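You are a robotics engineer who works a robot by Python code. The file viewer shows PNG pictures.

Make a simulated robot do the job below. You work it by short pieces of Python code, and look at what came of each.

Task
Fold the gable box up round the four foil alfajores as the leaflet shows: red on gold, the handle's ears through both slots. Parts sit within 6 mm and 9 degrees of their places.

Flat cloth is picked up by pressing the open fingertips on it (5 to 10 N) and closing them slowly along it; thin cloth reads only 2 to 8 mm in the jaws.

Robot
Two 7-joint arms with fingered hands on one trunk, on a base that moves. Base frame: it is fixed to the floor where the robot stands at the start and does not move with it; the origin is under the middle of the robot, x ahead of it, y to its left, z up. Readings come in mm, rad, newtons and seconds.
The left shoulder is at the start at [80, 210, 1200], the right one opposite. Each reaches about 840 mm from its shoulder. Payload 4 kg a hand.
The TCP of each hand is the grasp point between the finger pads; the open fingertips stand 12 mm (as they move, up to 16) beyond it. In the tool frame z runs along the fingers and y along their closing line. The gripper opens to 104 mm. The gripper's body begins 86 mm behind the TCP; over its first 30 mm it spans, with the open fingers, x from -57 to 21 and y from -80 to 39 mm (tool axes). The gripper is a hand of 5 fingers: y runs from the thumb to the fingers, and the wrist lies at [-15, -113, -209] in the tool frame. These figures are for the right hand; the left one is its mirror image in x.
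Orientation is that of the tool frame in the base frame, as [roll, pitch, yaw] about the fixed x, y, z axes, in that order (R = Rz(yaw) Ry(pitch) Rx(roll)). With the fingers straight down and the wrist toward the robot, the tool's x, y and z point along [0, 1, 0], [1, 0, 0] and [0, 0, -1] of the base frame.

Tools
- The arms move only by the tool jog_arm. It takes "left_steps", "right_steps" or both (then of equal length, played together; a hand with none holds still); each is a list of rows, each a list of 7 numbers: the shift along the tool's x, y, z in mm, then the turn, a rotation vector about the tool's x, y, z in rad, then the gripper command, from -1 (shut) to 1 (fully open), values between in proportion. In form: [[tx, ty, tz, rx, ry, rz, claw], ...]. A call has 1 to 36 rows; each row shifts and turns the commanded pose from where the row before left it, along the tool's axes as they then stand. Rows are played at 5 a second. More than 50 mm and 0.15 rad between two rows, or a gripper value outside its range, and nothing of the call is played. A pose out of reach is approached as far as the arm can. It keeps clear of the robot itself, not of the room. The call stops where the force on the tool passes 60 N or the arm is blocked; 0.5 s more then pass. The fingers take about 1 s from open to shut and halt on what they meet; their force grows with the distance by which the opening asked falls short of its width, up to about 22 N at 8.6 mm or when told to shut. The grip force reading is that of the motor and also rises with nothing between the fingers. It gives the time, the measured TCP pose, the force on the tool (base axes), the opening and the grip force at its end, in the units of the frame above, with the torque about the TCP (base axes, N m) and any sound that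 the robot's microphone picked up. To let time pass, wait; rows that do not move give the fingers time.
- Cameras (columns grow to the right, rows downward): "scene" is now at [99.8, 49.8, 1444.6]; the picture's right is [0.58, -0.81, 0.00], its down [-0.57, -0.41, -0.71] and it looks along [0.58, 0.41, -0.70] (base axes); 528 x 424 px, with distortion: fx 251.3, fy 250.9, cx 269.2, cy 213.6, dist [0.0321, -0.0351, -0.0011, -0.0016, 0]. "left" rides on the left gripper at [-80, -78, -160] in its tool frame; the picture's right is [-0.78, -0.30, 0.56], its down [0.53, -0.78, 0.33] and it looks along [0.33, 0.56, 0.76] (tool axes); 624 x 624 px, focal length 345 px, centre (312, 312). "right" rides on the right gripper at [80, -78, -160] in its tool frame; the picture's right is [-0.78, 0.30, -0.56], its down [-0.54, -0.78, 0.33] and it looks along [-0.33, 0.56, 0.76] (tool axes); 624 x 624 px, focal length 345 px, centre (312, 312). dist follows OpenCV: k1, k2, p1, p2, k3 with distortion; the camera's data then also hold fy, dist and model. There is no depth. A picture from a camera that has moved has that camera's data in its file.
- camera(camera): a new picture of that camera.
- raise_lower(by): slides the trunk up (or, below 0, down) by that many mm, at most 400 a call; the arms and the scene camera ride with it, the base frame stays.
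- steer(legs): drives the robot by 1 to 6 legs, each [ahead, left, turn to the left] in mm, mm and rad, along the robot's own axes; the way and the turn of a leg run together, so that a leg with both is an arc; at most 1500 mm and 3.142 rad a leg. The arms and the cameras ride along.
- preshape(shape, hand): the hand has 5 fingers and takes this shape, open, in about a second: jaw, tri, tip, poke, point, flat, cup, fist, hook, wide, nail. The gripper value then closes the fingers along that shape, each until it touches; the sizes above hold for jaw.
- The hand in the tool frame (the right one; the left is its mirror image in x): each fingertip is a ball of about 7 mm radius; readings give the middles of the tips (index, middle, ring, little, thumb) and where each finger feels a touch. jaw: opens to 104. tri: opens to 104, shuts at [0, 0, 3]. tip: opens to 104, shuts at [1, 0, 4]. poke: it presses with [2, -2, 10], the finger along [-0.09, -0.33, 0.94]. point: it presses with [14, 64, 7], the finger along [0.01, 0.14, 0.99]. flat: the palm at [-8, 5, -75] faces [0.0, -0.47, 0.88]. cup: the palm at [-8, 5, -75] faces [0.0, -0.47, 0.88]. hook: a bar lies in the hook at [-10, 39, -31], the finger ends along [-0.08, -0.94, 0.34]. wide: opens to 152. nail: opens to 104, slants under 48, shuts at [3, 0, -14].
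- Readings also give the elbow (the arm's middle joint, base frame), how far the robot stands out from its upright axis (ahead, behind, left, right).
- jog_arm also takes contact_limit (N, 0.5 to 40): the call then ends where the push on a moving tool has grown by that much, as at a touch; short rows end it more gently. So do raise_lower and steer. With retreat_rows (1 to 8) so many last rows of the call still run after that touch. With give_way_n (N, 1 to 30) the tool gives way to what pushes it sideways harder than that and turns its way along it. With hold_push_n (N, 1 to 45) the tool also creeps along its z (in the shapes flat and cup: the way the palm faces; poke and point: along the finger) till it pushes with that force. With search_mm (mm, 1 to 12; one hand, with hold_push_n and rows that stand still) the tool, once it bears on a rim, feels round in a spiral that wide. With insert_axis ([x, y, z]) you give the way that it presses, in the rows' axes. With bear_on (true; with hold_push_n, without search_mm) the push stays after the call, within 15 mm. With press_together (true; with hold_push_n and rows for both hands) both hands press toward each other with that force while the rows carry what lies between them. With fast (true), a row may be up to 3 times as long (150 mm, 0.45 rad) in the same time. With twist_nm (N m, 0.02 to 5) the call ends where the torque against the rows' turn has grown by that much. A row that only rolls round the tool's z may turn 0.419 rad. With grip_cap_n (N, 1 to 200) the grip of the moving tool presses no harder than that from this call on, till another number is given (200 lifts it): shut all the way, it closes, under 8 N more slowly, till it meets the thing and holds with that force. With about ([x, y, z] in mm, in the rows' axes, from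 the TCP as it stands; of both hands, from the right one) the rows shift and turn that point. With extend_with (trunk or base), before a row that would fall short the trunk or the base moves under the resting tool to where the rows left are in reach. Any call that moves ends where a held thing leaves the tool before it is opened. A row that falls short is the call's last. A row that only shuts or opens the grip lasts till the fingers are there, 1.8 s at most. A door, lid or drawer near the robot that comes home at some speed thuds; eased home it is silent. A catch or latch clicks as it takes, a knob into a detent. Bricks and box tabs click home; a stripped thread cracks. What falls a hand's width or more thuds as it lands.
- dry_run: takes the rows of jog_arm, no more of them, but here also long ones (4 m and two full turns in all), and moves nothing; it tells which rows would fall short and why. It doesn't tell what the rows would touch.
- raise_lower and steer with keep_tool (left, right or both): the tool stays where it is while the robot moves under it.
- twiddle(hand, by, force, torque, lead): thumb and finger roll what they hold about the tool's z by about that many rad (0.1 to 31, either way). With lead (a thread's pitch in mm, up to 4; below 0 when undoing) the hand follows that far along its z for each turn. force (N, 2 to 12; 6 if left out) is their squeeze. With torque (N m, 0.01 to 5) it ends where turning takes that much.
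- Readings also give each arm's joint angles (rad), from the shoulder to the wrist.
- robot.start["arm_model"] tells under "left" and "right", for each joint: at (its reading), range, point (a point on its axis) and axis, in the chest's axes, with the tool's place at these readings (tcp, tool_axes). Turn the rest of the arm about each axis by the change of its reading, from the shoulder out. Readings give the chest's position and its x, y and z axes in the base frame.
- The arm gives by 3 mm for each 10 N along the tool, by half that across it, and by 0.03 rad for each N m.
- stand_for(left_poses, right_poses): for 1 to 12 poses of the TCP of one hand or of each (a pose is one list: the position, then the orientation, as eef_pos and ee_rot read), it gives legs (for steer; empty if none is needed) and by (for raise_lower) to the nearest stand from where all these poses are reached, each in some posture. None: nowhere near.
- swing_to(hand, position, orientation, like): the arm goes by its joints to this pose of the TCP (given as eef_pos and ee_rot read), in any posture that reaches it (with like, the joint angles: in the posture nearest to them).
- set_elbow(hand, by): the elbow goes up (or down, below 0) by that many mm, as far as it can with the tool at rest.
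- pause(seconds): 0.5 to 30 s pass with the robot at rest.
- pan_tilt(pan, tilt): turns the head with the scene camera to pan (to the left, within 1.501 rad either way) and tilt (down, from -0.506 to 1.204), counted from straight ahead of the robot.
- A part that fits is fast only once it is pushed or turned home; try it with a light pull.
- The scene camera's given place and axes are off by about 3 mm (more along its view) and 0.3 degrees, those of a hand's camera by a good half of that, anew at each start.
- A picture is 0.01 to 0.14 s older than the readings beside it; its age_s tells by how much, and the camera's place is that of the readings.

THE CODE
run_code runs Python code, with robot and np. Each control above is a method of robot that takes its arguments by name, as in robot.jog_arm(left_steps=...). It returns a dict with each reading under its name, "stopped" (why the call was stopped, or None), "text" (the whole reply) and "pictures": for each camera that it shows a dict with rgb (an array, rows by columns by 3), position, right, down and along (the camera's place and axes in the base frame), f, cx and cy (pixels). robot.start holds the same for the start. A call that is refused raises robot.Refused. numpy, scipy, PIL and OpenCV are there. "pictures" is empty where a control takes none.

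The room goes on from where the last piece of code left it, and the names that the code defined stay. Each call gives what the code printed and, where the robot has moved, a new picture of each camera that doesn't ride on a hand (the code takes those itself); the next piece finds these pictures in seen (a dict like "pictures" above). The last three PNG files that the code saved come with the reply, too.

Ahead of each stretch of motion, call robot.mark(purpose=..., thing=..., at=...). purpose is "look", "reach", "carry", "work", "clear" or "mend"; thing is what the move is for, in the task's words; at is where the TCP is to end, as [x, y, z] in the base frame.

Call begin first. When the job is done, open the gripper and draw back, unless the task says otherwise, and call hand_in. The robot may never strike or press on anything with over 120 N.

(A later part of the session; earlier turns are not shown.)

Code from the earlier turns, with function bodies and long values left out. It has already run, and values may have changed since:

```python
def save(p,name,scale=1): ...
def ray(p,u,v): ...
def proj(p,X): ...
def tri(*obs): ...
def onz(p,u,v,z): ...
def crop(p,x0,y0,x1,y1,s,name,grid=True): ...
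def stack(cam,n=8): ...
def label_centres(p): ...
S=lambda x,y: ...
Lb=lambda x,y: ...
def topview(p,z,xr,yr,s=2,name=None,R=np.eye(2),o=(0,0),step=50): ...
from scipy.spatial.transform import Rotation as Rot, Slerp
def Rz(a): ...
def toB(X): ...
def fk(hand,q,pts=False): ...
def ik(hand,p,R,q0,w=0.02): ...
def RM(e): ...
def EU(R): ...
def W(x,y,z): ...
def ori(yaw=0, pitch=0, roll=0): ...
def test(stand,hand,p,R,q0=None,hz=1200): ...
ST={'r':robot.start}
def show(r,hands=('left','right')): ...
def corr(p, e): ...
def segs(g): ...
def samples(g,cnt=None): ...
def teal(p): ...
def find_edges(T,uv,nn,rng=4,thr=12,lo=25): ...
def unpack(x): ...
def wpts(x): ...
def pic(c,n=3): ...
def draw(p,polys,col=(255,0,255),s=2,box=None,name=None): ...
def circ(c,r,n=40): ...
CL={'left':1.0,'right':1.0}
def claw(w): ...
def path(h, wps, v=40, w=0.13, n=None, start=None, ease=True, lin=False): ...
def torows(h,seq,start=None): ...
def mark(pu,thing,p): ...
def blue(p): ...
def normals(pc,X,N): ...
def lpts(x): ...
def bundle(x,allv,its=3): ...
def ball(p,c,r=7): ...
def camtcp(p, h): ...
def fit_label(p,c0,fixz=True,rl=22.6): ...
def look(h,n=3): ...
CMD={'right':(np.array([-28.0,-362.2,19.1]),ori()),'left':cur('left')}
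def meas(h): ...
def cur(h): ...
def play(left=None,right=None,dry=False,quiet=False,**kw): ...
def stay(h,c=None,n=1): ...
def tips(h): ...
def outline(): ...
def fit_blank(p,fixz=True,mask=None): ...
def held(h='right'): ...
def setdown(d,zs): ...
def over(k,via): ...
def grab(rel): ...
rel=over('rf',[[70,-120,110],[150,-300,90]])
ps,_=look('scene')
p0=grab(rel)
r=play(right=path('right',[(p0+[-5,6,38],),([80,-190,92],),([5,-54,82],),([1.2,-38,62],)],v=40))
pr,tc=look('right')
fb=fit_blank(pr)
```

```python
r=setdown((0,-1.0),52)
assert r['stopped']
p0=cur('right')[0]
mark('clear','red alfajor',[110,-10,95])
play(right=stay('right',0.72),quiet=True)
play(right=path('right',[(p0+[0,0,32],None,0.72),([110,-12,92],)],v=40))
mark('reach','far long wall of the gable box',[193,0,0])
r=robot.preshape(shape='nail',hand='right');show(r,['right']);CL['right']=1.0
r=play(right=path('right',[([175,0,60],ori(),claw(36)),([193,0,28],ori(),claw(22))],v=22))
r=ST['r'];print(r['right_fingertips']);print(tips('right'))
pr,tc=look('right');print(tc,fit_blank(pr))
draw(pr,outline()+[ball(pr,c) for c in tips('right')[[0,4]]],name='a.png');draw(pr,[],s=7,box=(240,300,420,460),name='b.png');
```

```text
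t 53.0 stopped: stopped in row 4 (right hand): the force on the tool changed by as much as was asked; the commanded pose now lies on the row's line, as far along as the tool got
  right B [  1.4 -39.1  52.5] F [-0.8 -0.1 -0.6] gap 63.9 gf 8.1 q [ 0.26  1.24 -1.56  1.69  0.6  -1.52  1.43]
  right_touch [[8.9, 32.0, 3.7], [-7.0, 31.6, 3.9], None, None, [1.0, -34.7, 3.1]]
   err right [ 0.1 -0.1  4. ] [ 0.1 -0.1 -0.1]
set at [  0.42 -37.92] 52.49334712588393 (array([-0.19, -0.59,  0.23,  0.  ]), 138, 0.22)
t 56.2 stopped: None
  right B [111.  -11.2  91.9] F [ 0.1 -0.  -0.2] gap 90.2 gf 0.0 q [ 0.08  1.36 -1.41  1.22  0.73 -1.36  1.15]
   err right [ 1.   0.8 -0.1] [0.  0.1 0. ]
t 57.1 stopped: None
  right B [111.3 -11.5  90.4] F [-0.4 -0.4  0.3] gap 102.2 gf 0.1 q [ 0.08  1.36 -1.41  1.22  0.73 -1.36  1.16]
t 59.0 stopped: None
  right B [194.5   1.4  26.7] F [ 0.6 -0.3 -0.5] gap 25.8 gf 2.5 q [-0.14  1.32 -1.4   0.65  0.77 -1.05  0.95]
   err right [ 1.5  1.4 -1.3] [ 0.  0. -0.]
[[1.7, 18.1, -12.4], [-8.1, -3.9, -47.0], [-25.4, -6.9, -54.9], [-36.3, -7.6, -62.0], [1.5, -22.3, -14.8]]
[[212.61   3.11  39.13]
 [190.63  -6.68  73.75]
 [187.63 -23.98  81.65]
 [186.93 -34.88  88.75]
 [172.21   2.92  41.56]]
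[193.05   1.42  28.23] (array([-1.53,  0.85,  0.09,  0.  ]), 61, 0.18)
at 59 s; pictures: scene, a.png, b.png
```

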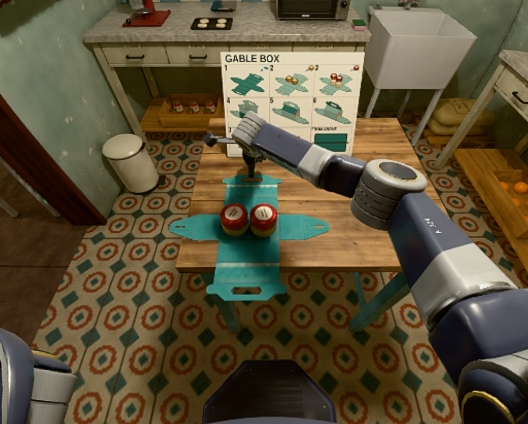

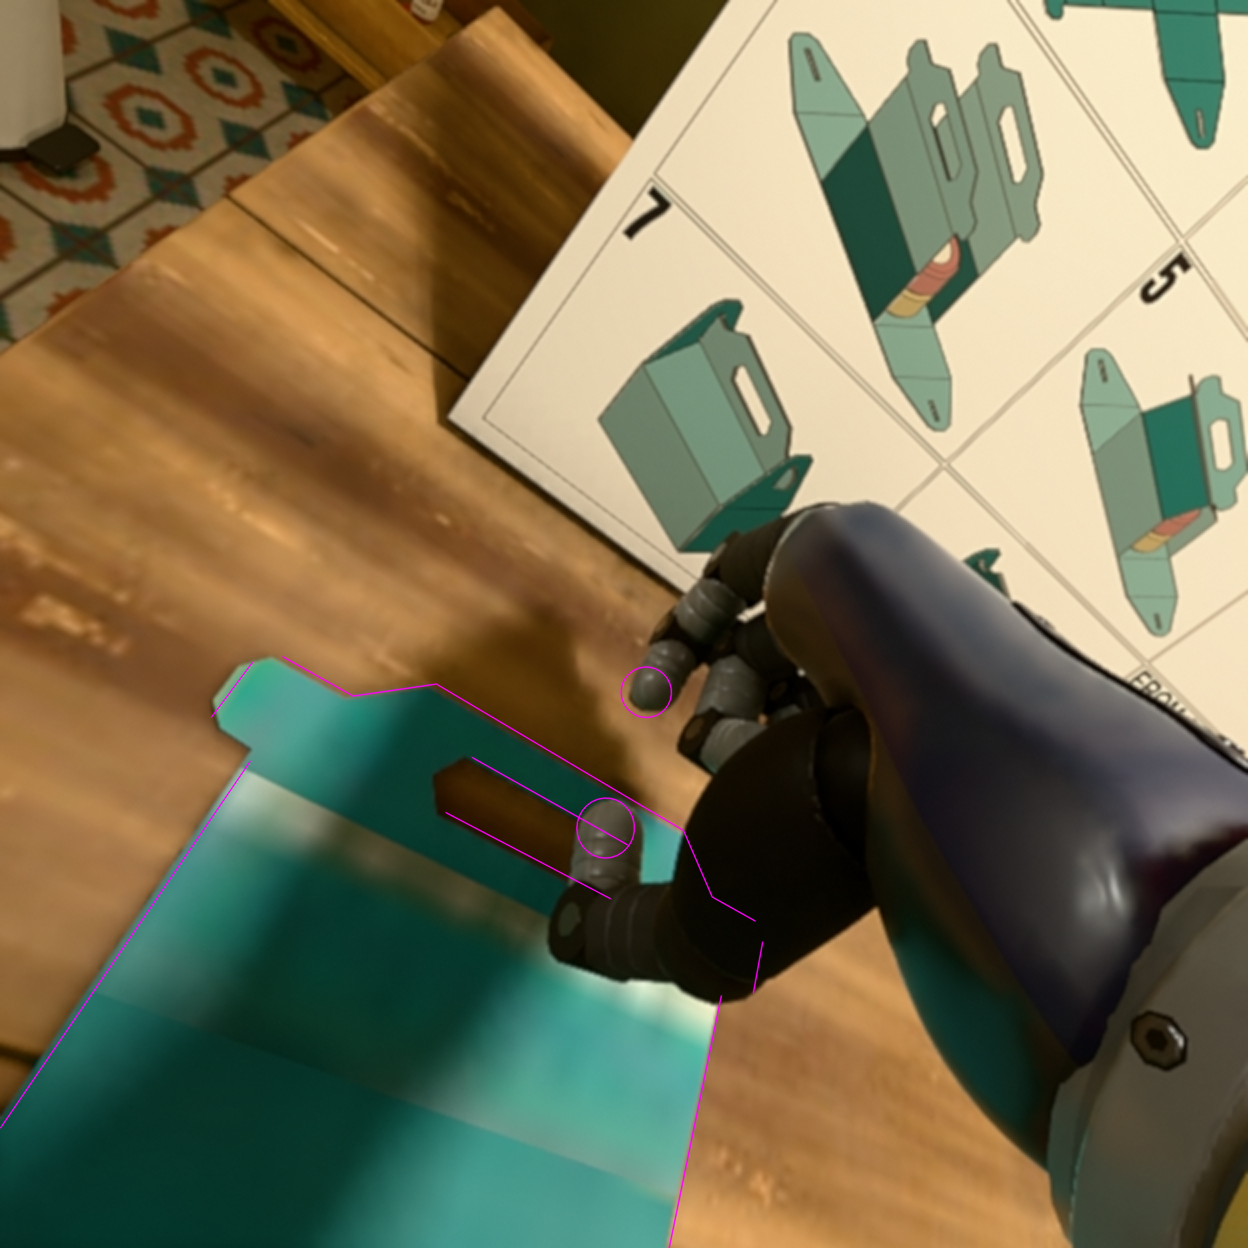

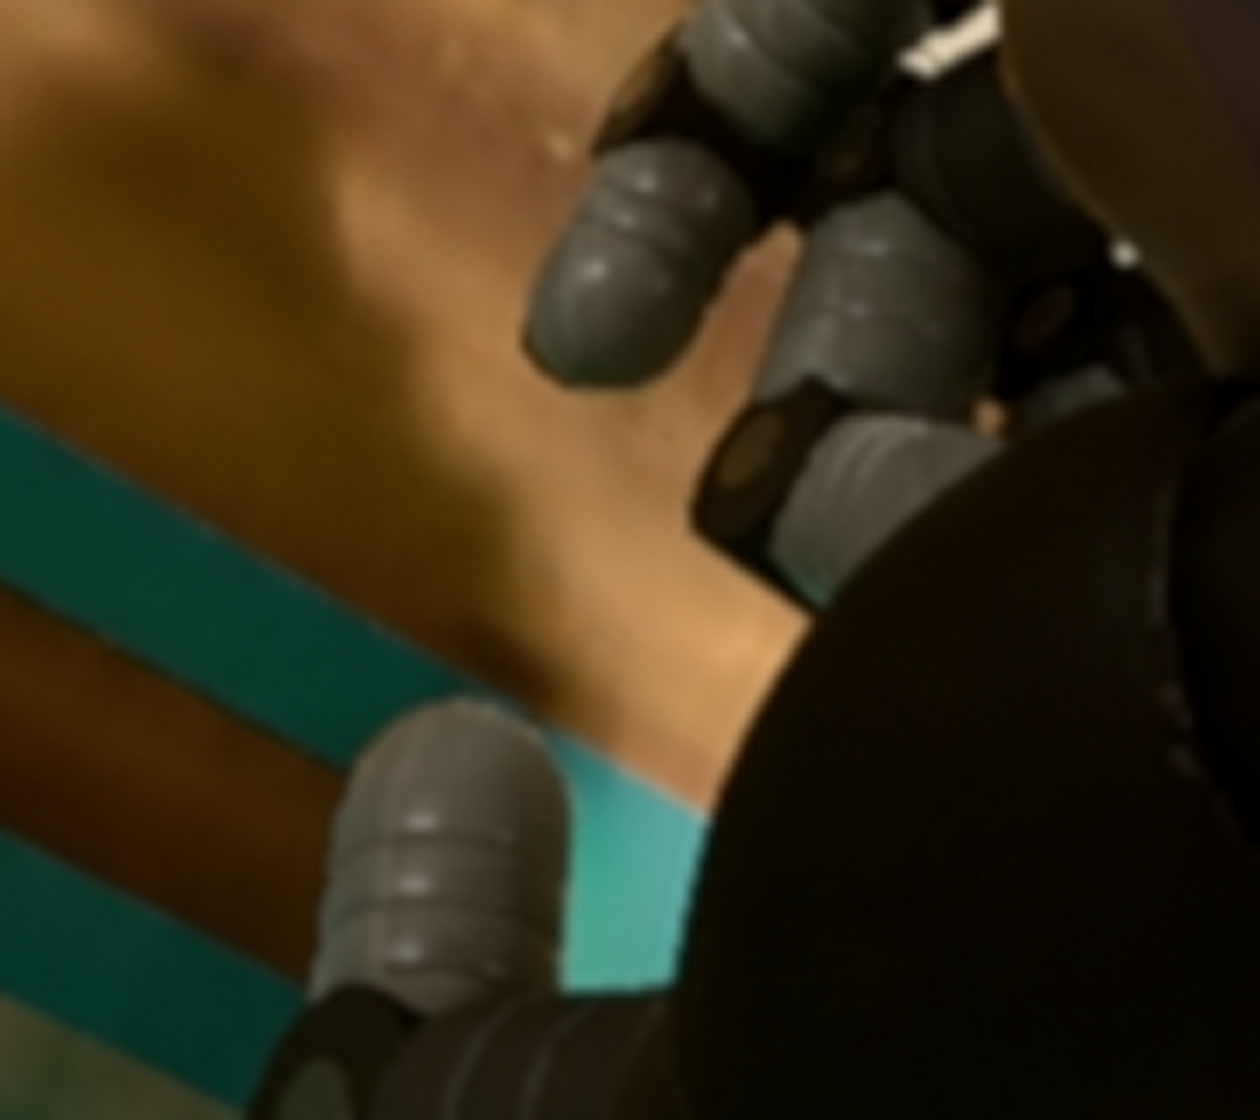

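```python
def chest():
    r=ST['r'];return np.array(r['chest position']),np.array(r['chest axes']).T
def tryik(h,p,R,q0=None):
    c,A=chest();q0=np.array(ST['r'][h+'_joint angles']) if q0 is None else q0
    q,ep,er=ik(h,A.T@(W(*p)-c),A.T@R,q0);J=fk(h,q,True)[2];J=toB(J@A.T+c)
    return q,ep,er,J
def chain(h,poses):
    q=None
    for p,a in poses:
        q,ep,er,J=tryik(h,p,ori(*a),q);print(p,a,q,round(ep,1),round(er,2),'elbow',J[3].round(),'wrist',J[5].round())
print(toB(chest()[0]))
chain('left',[([-160,300,200],(10,0,-40)),([-170,200,60],(30,0,-90)),([-190,90,-25],(30,0,-90)),([-160,90,50],(30,0,-90)),([-100,90,90],(30,0,-90)),([0,150,110],(0,0,-90)),([0,50,110],(0,0,-90)),([0,50,110],(0,0,-60)),([0,30,110],(0,0,-45)),([0,30,110],(0,0,0)),([-20,230,0],(50,0,-90)),([0,100,90],(50,0,-90))])
chain('right',[([193,0,-5],(0,0,0)),([150,0,100],(0,45,0)),([117,0,130],(0,55,0)),([0,-200,-5],(0,0,0)),([0,-165,85],(0,0,45)),([0,-95,100],(0,0,70)),([0,-95,90],(0,0,90))])
```

```text
[-486.56  -51.1   337.84]
[-160, 300, 200] (10, 0, -40) [ 1.63  0.7  -0.56  2.    1.51 -1.9   0.34] 0.0 0.0 elbow [-432.  335.   97.] wrist [-297.  424.  351.]
[-170, 200, 60] (30, 0, -90) [ 1.7  -0.39 -0.22  1.81  1.44 -1.89 -0.15] 0.0 0.0 elbow [-396.   26.   68.] wrist [-373.  324.   45.]
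[-190, 90, -25] (30, 0, -90) [ 1.59 -0.66 -0.06  1.63  1.32 -1.85 -0.63] 0.0 0.0 elbow [-406.  -43.  114.] wrist [-393.  214.  -40.]
[-160, 90, 50] (30, 0, -90) [ 1.62 -0.77 -0.2   1.92  1.32 -1.8  -0.42] 0.0 0.0 elbow [-402.  -66.  136.] wrist [-363.  214.   35.]
[-100, 90, 90] (30, 0, -90) [ 1.68 -0.77 -0.48  2.    1.21 -1.63 -0.27] 0.0 0.0 elbow [-395.  -65.  136.] wrist [-303.  214.   75.]
[0, 150, 110] (0, 0, -90) [ 1.16  0.35 -0.76  1.4   1.79 -1.34  0.09] 0.0 0.0 elbow [-387.  244.   51.] wrist [-113.  359.   95.]
[0, 50, 110] (0, 0, -90) [ 1.07  0.18 -0.85  1.57  1.65 -1.14  0.13] 0.0 0.0 elbow [-403.  200.   40.] wrist [-113.  259.   95.]
[0, 50, 110] (0, 0, -60) [ 1.03  0.36 -0.92  1.82  1.15 -1.19  0.42] 0.0 0.0 elbow [-375.  246.   53.] wrist [-113.  239.  202.]
[0, 30, 110] (0, 0, -45) [ 0.89  0.49 -0.97  1.92  0.87 -1.26  0.64] 0.0 0.0 elbow [-341.  269.   68.] wrist [-113.  189.  247.]
[0, 30, 110] (0, 0, 0) [ 0.46  0.95 -1.13  1.9   0.44 -1.77  0.91] 0.0 0.0 elbow [-205.  280.  156.] wrist [-113.   45.  319.]
[-20, 230, 0] (50, 0, -90) [ 1.37 -0.31 -0.48  1.53  1.65 -0.95 -0.38] 0.0 0.0 elbow [-440.   53.   57.] wrist [-253.  278.  -15.]
[0, 100, 90] (50, 0, -90) [ 1.26 -0.64 -0.73  1.9   1.38 -0.64 -0.28] 0.0 0.0 elbow [-480.  -21.  106.] wrist [-233.  148.   75.]
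[193, 0, -5] (0, 0, 0) [-0.17  1.27 -1.41  0.58  0.75 -0.97  0.96] 0.0 0.0 elbow [-124. -232.  247.] wrist [ 79. -15. 204.]
[150, 0, 100] (0, 45, 0) [ 0.07  1.24 -1.79  1.33 -0.21 -1.31  1.82] 0.0 0.0 elbow [-126. -302.  245.] wrist [-78. -15. 168.]
[117, 0, 130] (0, 55, 0) [ 0.08  1.23 -1.86  1.45 -0.38 -1.5   1.89] 0.0 0.0 elbow [-126. -303.  243.] wrist [-120.  -15.  157.]
[0, -200, -5] (0, 0, 0) [ 0.79  1.37 -1.94  1.86  0.59 -1.09  1.41] 0.0 0.0 elbow [-215. -486.  284.] wrist [-114. -215.  204.]
[0, -165, 85] (0, 0, 45) [ 1.21  1.23 -1.78  1.87  1.23 -0.51  0.96] 0.0 0.0 elbow [-326. -535.  241.] wrist [-114. -324.  222.]
[0, -95, 100] (0, 0, 70) [ 1.21  0.88 -1.77  1.78  1.61 -0.36  0.56] 0.0 0.0 elbow [-345. -488.  149.] wrist [-114. -297.  157.]
[0, -95, 90] (0, 0, 90) [ 1.36  0.42 -1.62  1.56  2.02 -0.67 -0.04] 0.0 0.0 elbow [-402. -388.   64.] wrist [-114. -304.   75.]
at 59 s; pictures: none, as the robot has not moved
```

```python
CMD['left']=meas('left');print(CMD['left'][0],cur('right')[0])
sl=path('left',[([-170,250,100],ori(0,0,-68))],v=30,w=0.11)
sr=path('right',[([193.7,-1.0,5],ori(),claw(18))],v=8)
sr=stay('right',n=len(sl)-len(sr))+sr
play(left=sl,right=sr,dry=True)
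mark('reach','long walls of the gable box',[193.7,-1,-5])
r=play(left=sl,right=sr);print(r['right_fingertips'],r['left_elbow']);print(tips('right')[[0,4]])
pr,tc=look('right');print(tc,fit_blank(pr))
pl,tl=look('left');print(tl,fit_blank(pl))
draw(pl,outline(),name='a.png');draw(pr,outline(),s=6,box=(200,280,420,480),name='b.png');
```

```text
[-158.21  404.55  310.64] [193.38   0.35  27.69]
every row is in reach
left fingertips at the last pose, as now bent (base frame): [[322.0, 746.0, 970.0], [321.0, 752.0, 954.0], [319.0, 761.0, 939.0], [308.0, 782.0, 933.0], [210.0, 711.0, 965.0]]
right fingertips at the last pose, as now bent (base frame): [[707.0, 622.0, 883.0], [689.0, 606.0, 917.0], [692.0, 589.0, 925.0], [695.0, 578.0, 932.0], [669.0, 609.0, 885.0]]
t 62.8 stopped: None
  left B [-170.8  248.7  100. ] F [0.4 0.5 0. ] gap 103.5 gf 0.0 q [ 1.69  0.24 -0.61  1.73  1.54 -2.    0.02]
  right B [192.8  -2.6   4.2] F [ 1.  -0.2  0. ] gap 18.6 gf 0.1 q [-0.15  1.29 -1.4   0.62  0.75 -1.    0.96]
   err left [-0.8 -1.3  0. ] [-0.1 -0.1  0.2]
   err right [-0.9 -1.6 -0.8] [ 0.  0. -0.]
[[3.6, 16.7, -14.3], [-9.2, -3.7, -46.7], [-24.6, -6.8, -54.6], [-36.3, -7.6, -62.0], [3.1, -16.9, -15.0]] [33.1, 613.2, 905.2]
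[[209.53   1.04  18.53]
 [175.93   0.55  19.25]]
[193.23  -1.84   4.32] (array([-1.44,  0.14,  0.13,  0.  ]), 56, 0.24)
[-170.25  247.79  101.21] (array([0.2 , 1.29, 0.06, 0.  ]), 237, 0.27)
at 63 s; pictures: scene, a.png, b.png
```

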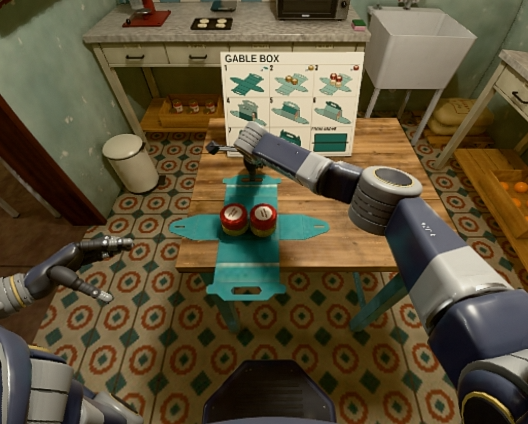

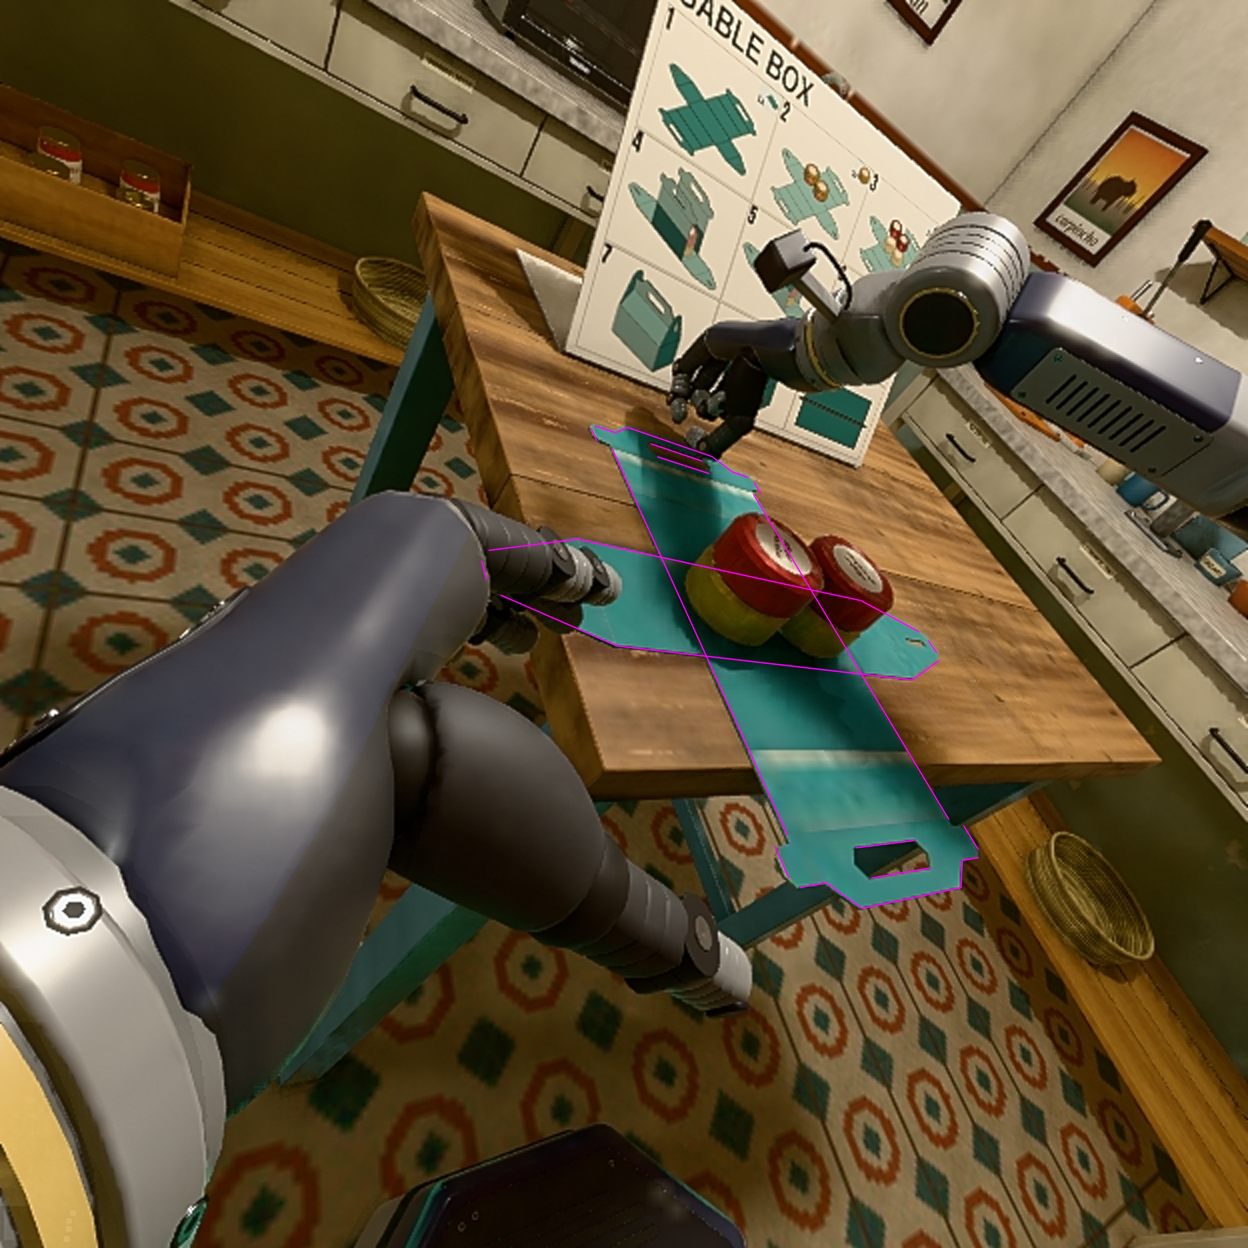

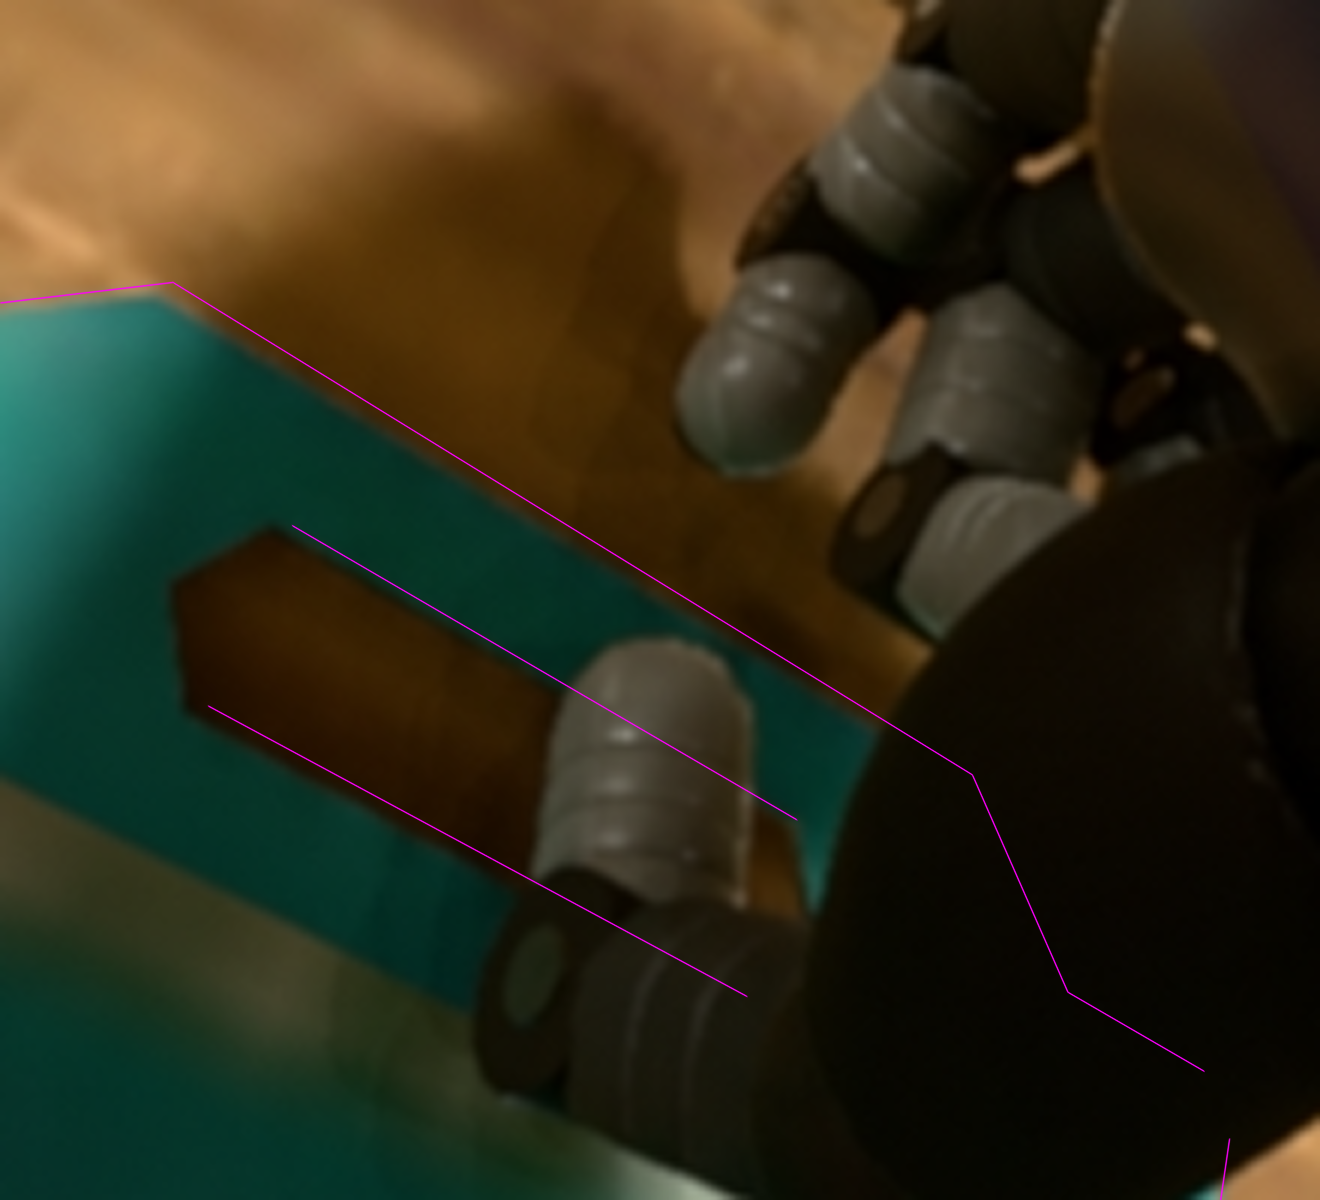

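```python
p0=cur('right')[0];c=CL['right']
mark('reach','far long wall of the gable box',[193,-1,-6])
r=play(right=[(np.array([193.2,p0[1],z]),ori(),c) for z in (0,-2.5,-4.5,-6.5,-8.5,-10.5)],contact_limit=2.0)
print(r.get('right_touch'),r['right_fingertips']);print(tips('right')[[0,4]])
pl,tl=look('left');draw(pl,outline(),s=8,box=(290,160,400,260),name='a.png')
pr,tc=look('right');print(tc);draw(pr,[],s=5,box=(200,280,420,480),name='b.png');
```

```text
t 64.5 stopped: None
  right B [193.   -0.6 -10. ] F [ 0.3 -0.2  0. ] gap 18.6 gf 0.0 q [-0.16  1.26 -1.41  0.6   0.74 -0.98  0.96]
   err right [-0.2  0.8  0.5] [ 0.  0. -0.]
None [[3.6, 16.7, -14.3], [-9.2, -3.7, -46.7], [-24.6, -6.8, -54.6], [-36.3, -7.6, -62.0], [3.1, -16.9, -15.0]]
[[209.67   3.     4.33]
 [176.07   2.51   5.05]]
[193.68  -2.37  -9.67]
at 64 s; pictures: scene, a.png, b.png
```

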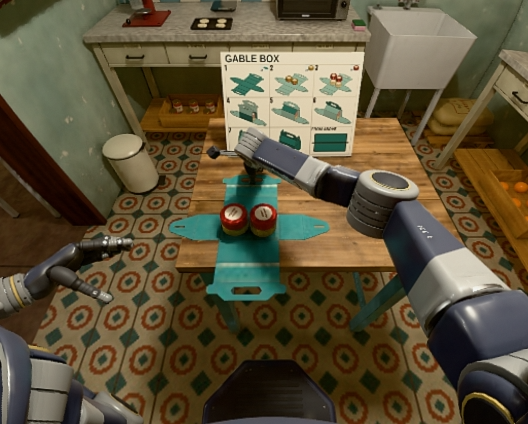

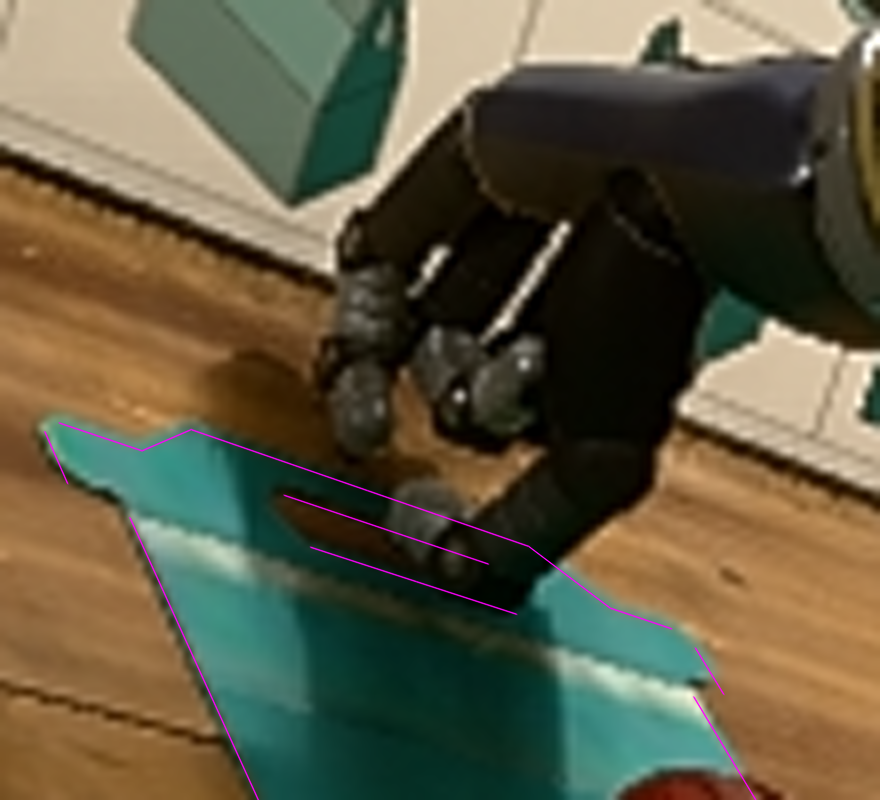

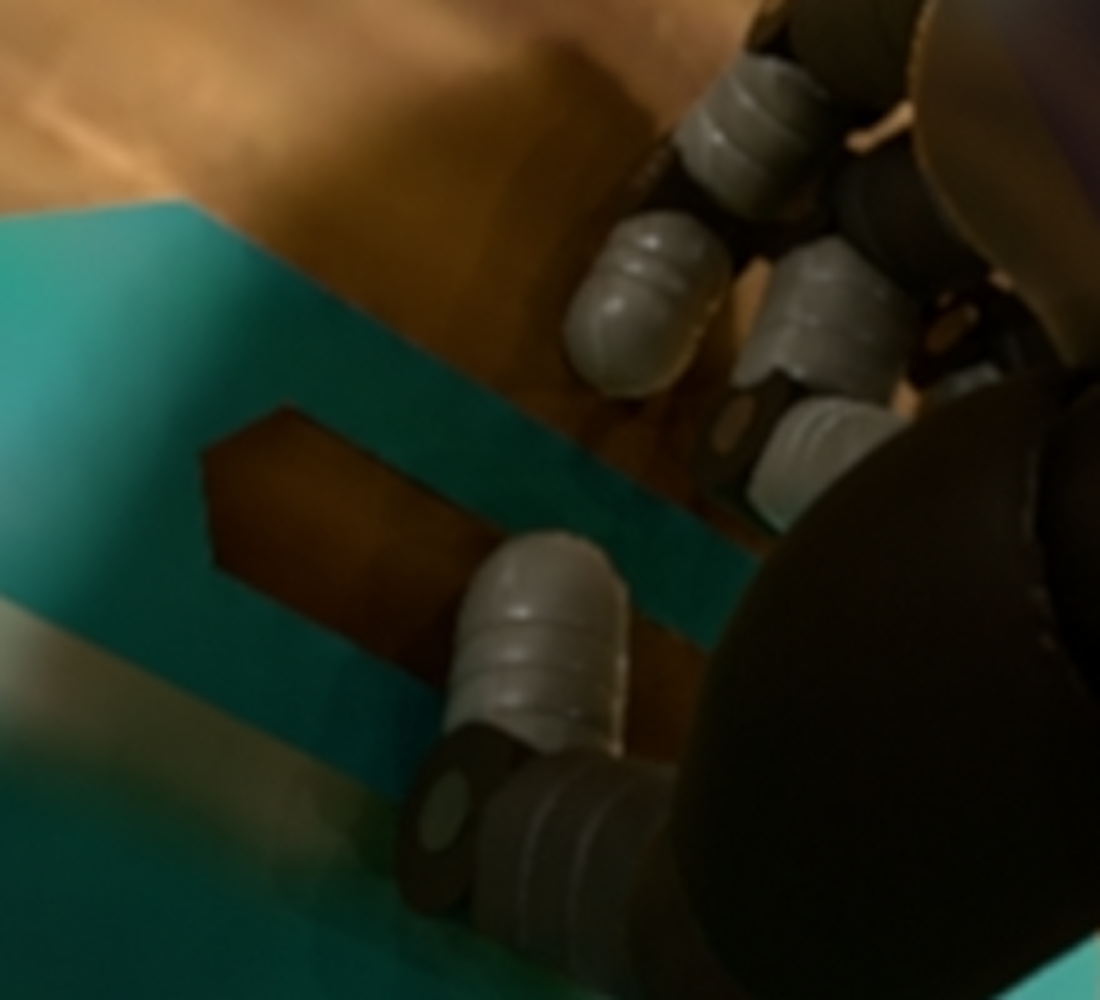

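```python
r=play(right=stay('right',n=3),hold_push_n=3)
print(r.get('right_touch'),r['right_fingertips'],r.get('right_mean force'));print(tips('right')[[0,4]])
pl,tl=look('left');draw(pl,outline(),s=8,box=(290,160,400,260),name='a.png')
pr,tc=look('right');print(tc);draw(pr,[],s=5,box=(200,280,420,480),name='b.png');
```

```text
t 65.3 stopped: None
  right B [192.2  -0.2 -13.1] F [0.6 0.1 2.9] gap 19.2 gf 0.0 q [-0.16  1.26 -1.41  0.59  0.74 -0.97  0.96]
  right_touch [[6.1, 12.3, -6.8], None, None, None, None]
   err right [-0.9  1.  -2.7] [ 0.1 -0.1 -0. ]
[[6.1, 12.3, -6.8], None, None, None, None] [[3.6, 16.7, -14.3], [-9.2, -3.7, -46.7], [-24.6, -6.8, -54.6], [-36.3, -7.6, -62.0], [3.1, -16.9, -15.0]] [-0.2, -0.11, 0.53]
[[208.92   3.33   1.28]
 [175.32   2.84   1.92]]
[193.1   -2.47 -10.85]
at 65 s; pictures: scene, a.png, b.png
```

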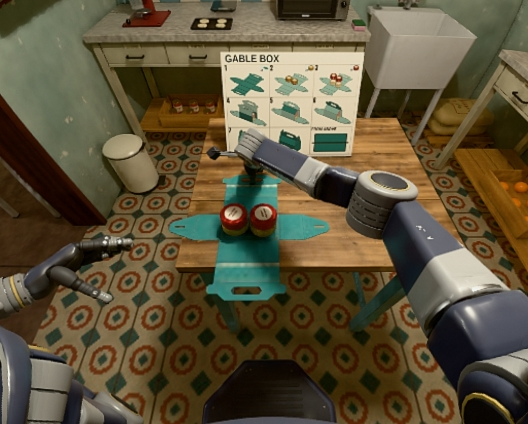

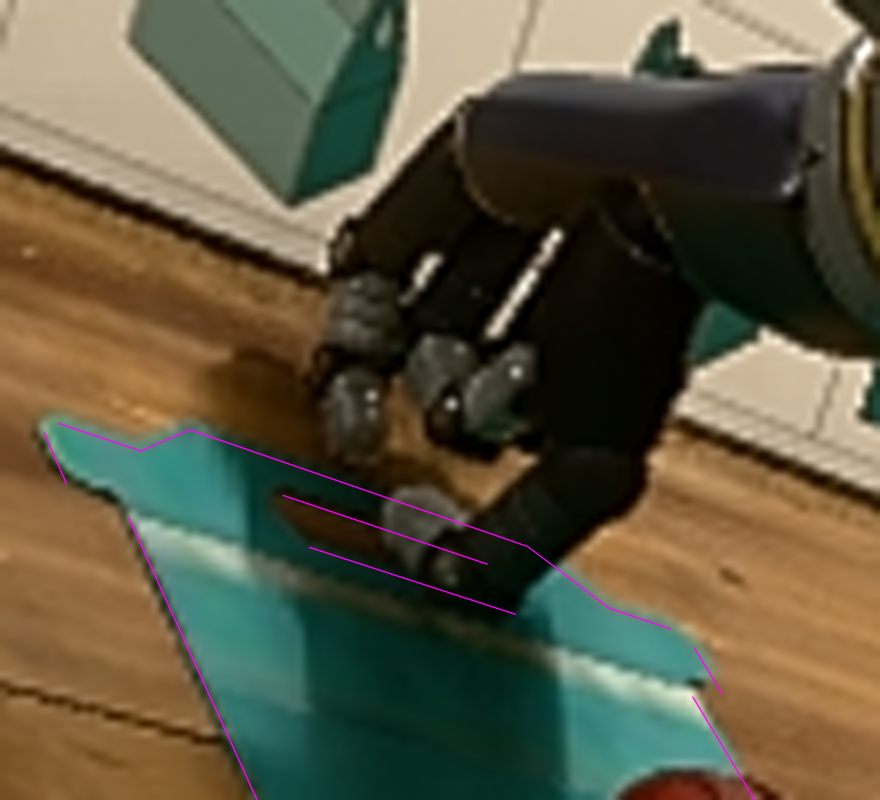

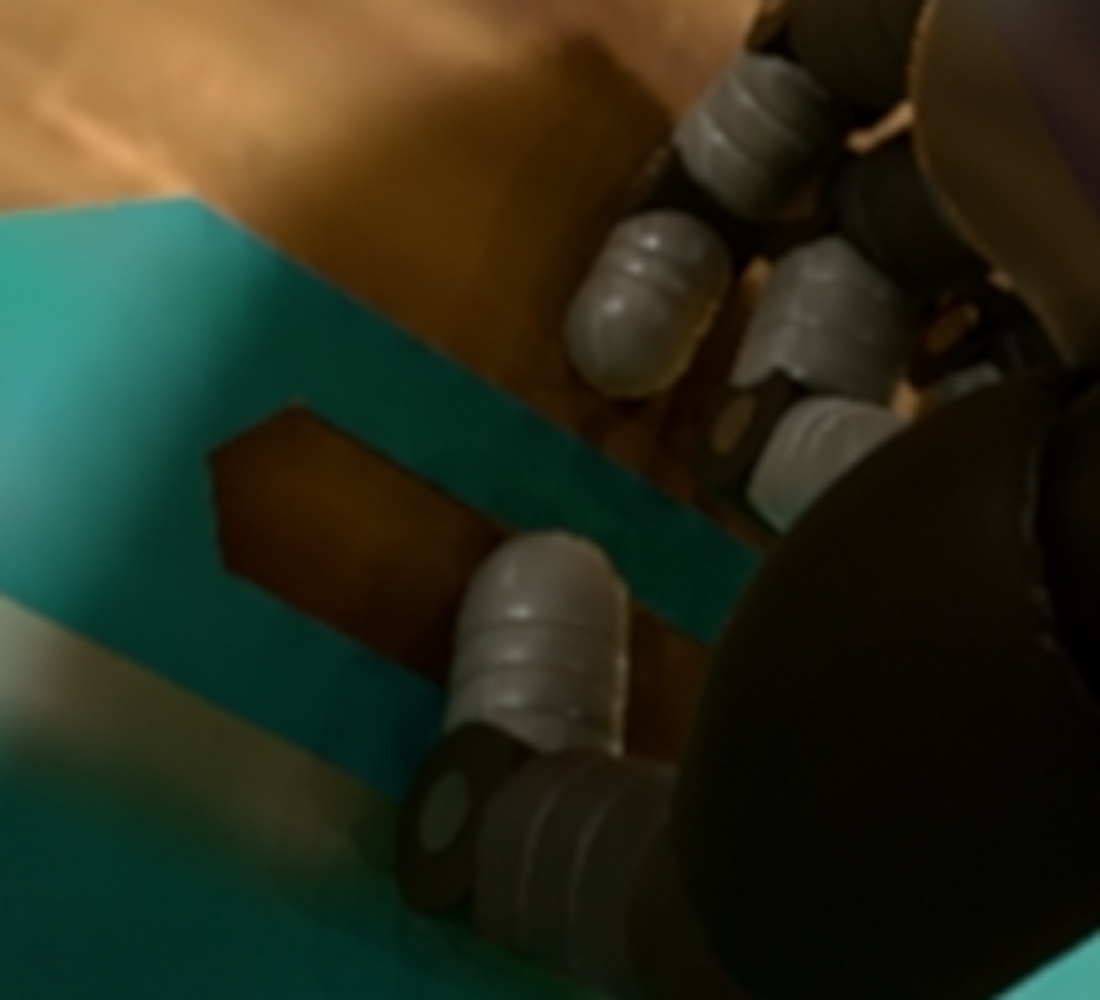

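```python
r=play(right=stay('right',-1.0,n=1),hold_push_n=3,grip_cap_n=5)
print(r.get('right_touch'),r['right_fingertips'],r.get('right_mean force'));print(tips('right')[[0,4]])
pl,tl=look('left');draw(pl,outline(),s=8,box=(290,160,400,260),name='a.png')
pr,tc=look('right');print(tc);draw(pr,[],s=5,box=(200,280,420,480),name='b.png');
```

```text
t 66.4 stopped: None
  right B [192.3  -0.3 -13.6] F [1.4 0.4 3.5] gap 10.7 gf 5.1 q [-0.16  1.26 -1.41  0.59  0.74 -0.97  0.96]
  right_touch [[2.8, 10.2, -8.1], None, None, None, [-0.1, -7.8, -7.7]]
   err right [ 0.1 -0.  -0.5] [-0.1  0.  -0. ]
[[2.8, 10.2, -8.1], None, None, None, [-0.1, -7.8, -7.7]] [[3.4, 10.8, -15.3], [-9.6, -4.2, -49.0], [-24.8, -7.2, -57.8], [-36.3, -7.6, -64.4], [2.8, -12.6, -15.4]] None
[[203.11   3.13   1.76]
 [179.71   2.53   1.82]]
[193.3   -2.52 -11.38]
at 66 s; pictures: scene, a.png, b.png
```

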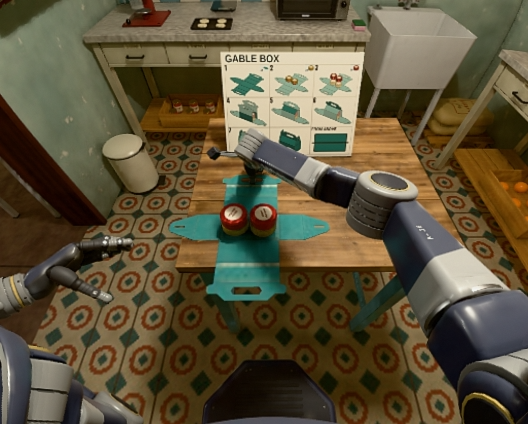

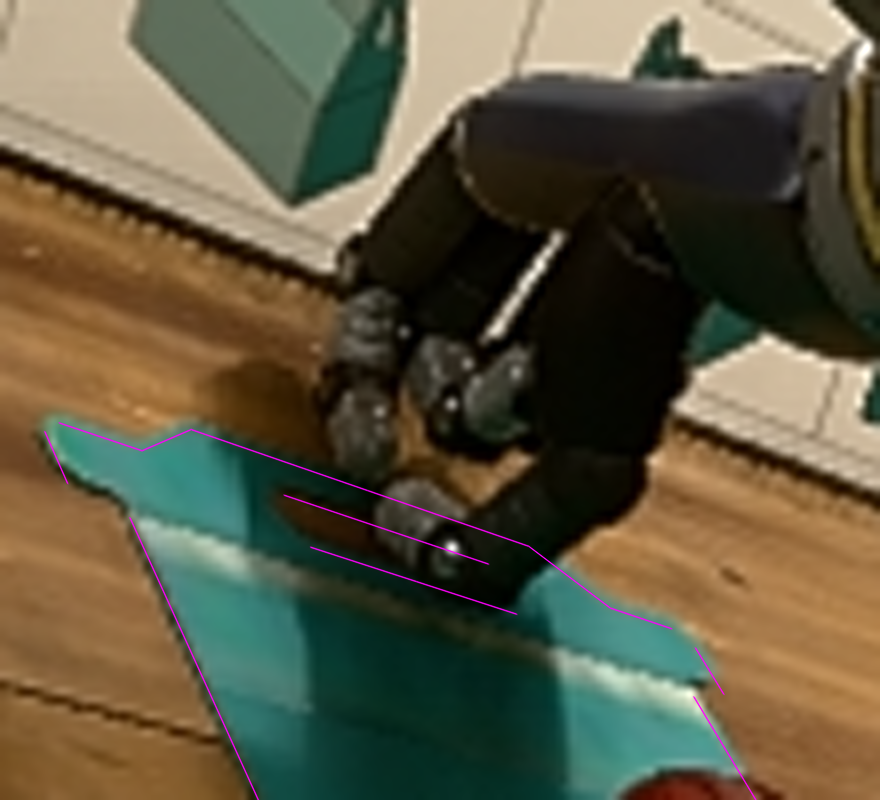

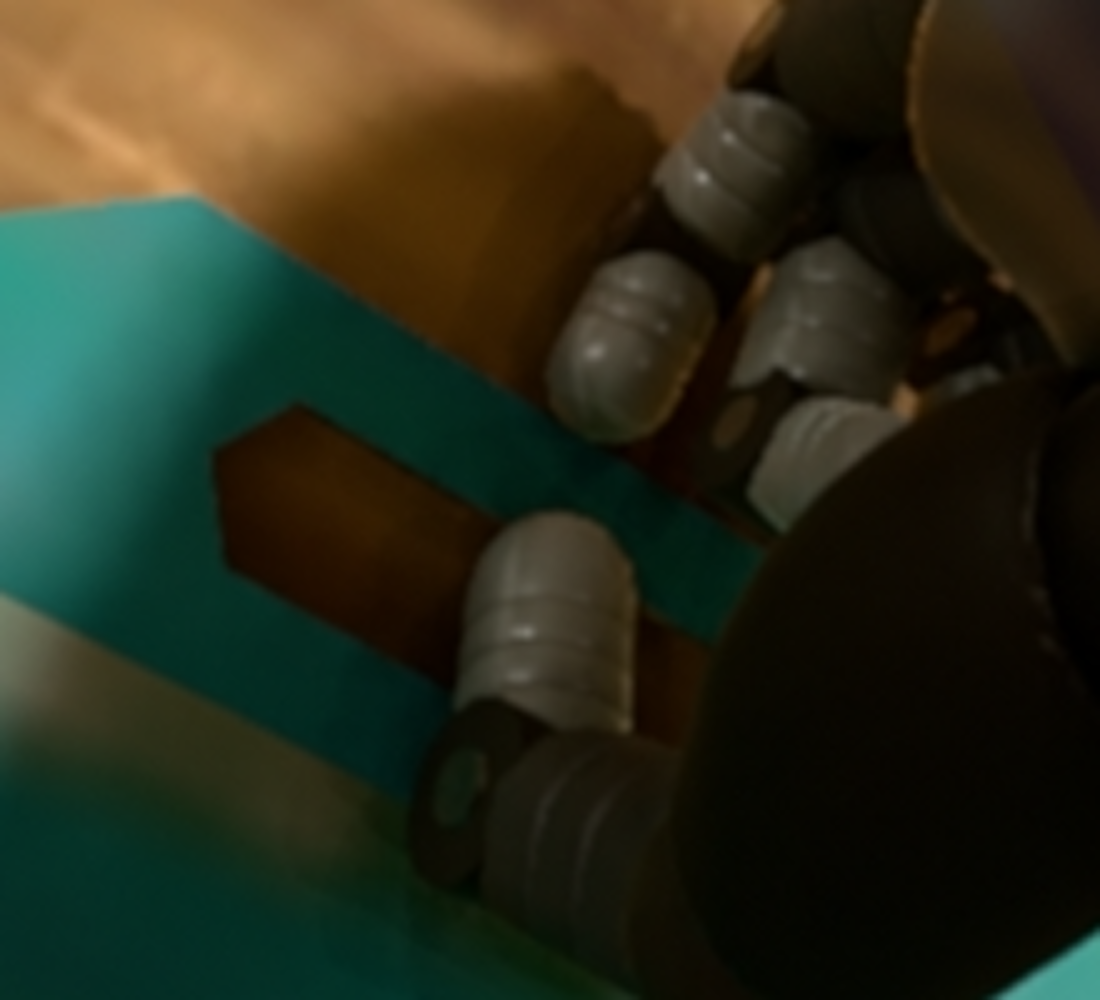

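```python
pS=np.array([192.7,-0.9,-11.8]);HF=np.array([41.0,0,-4.0])
def Ry(d): return Rot.from_euler('y',-np.radians(d)).as_matrix()
bar=pS+[-0.7,0,8]
def farpose(phi,pitch):
    b=HF+Ry(phi)@(bar-HF);return b+Ry(pitch)@(pS-bar),ori(0,pitch,0)
CMD['right']=(np.array([192.6,-0.9,-13.0]),ori())
mark('work','far long wall of the gable box',farpose(60,50)[0])
r=play(right=[(*farpose(f,f),-1.0) for f in (1.5,4,7,10)])
print(r.get('right_touch'),r['right_fingertips'])
pl,tl=look('left');draw(pl,outline(),s=5,box=(270,130,490,350),name='a.png')
pr,tc=look('right');print(tc);draw(pr,outline(),s=2,name='b.png');
```

```text
t 67.7 stopped: None
  right B [189.9  -2.2  14.5] F [-0.7  1.1 -0.2] gap 7.7 gf 4.5 q [-0.06  1.25 -1.48  0.85  0.5  -1.    1.21]
  right_touch [[-0.9, 4.8, -7.9], None, None, None, [-0.6, -7.5, -7.0]]
   err right [-1.9 -1.3 -0.1] [-0.2 -0.2 -0. ]
[[-0.9, 4.8, -7.9], None, None, None, [-0.6, -7.5, -7.0]] [[4.2, 10.6, -14.5], [-7.3, -1.7, -56.7], [-25.4, -5.7, -63.8], [-36.3, -6.3, -69.6], [3.2, -13.4, -15.0]]
[190.61  -2.52  15.62]
at 68 s; pictures: scene, a.png, b.png
```

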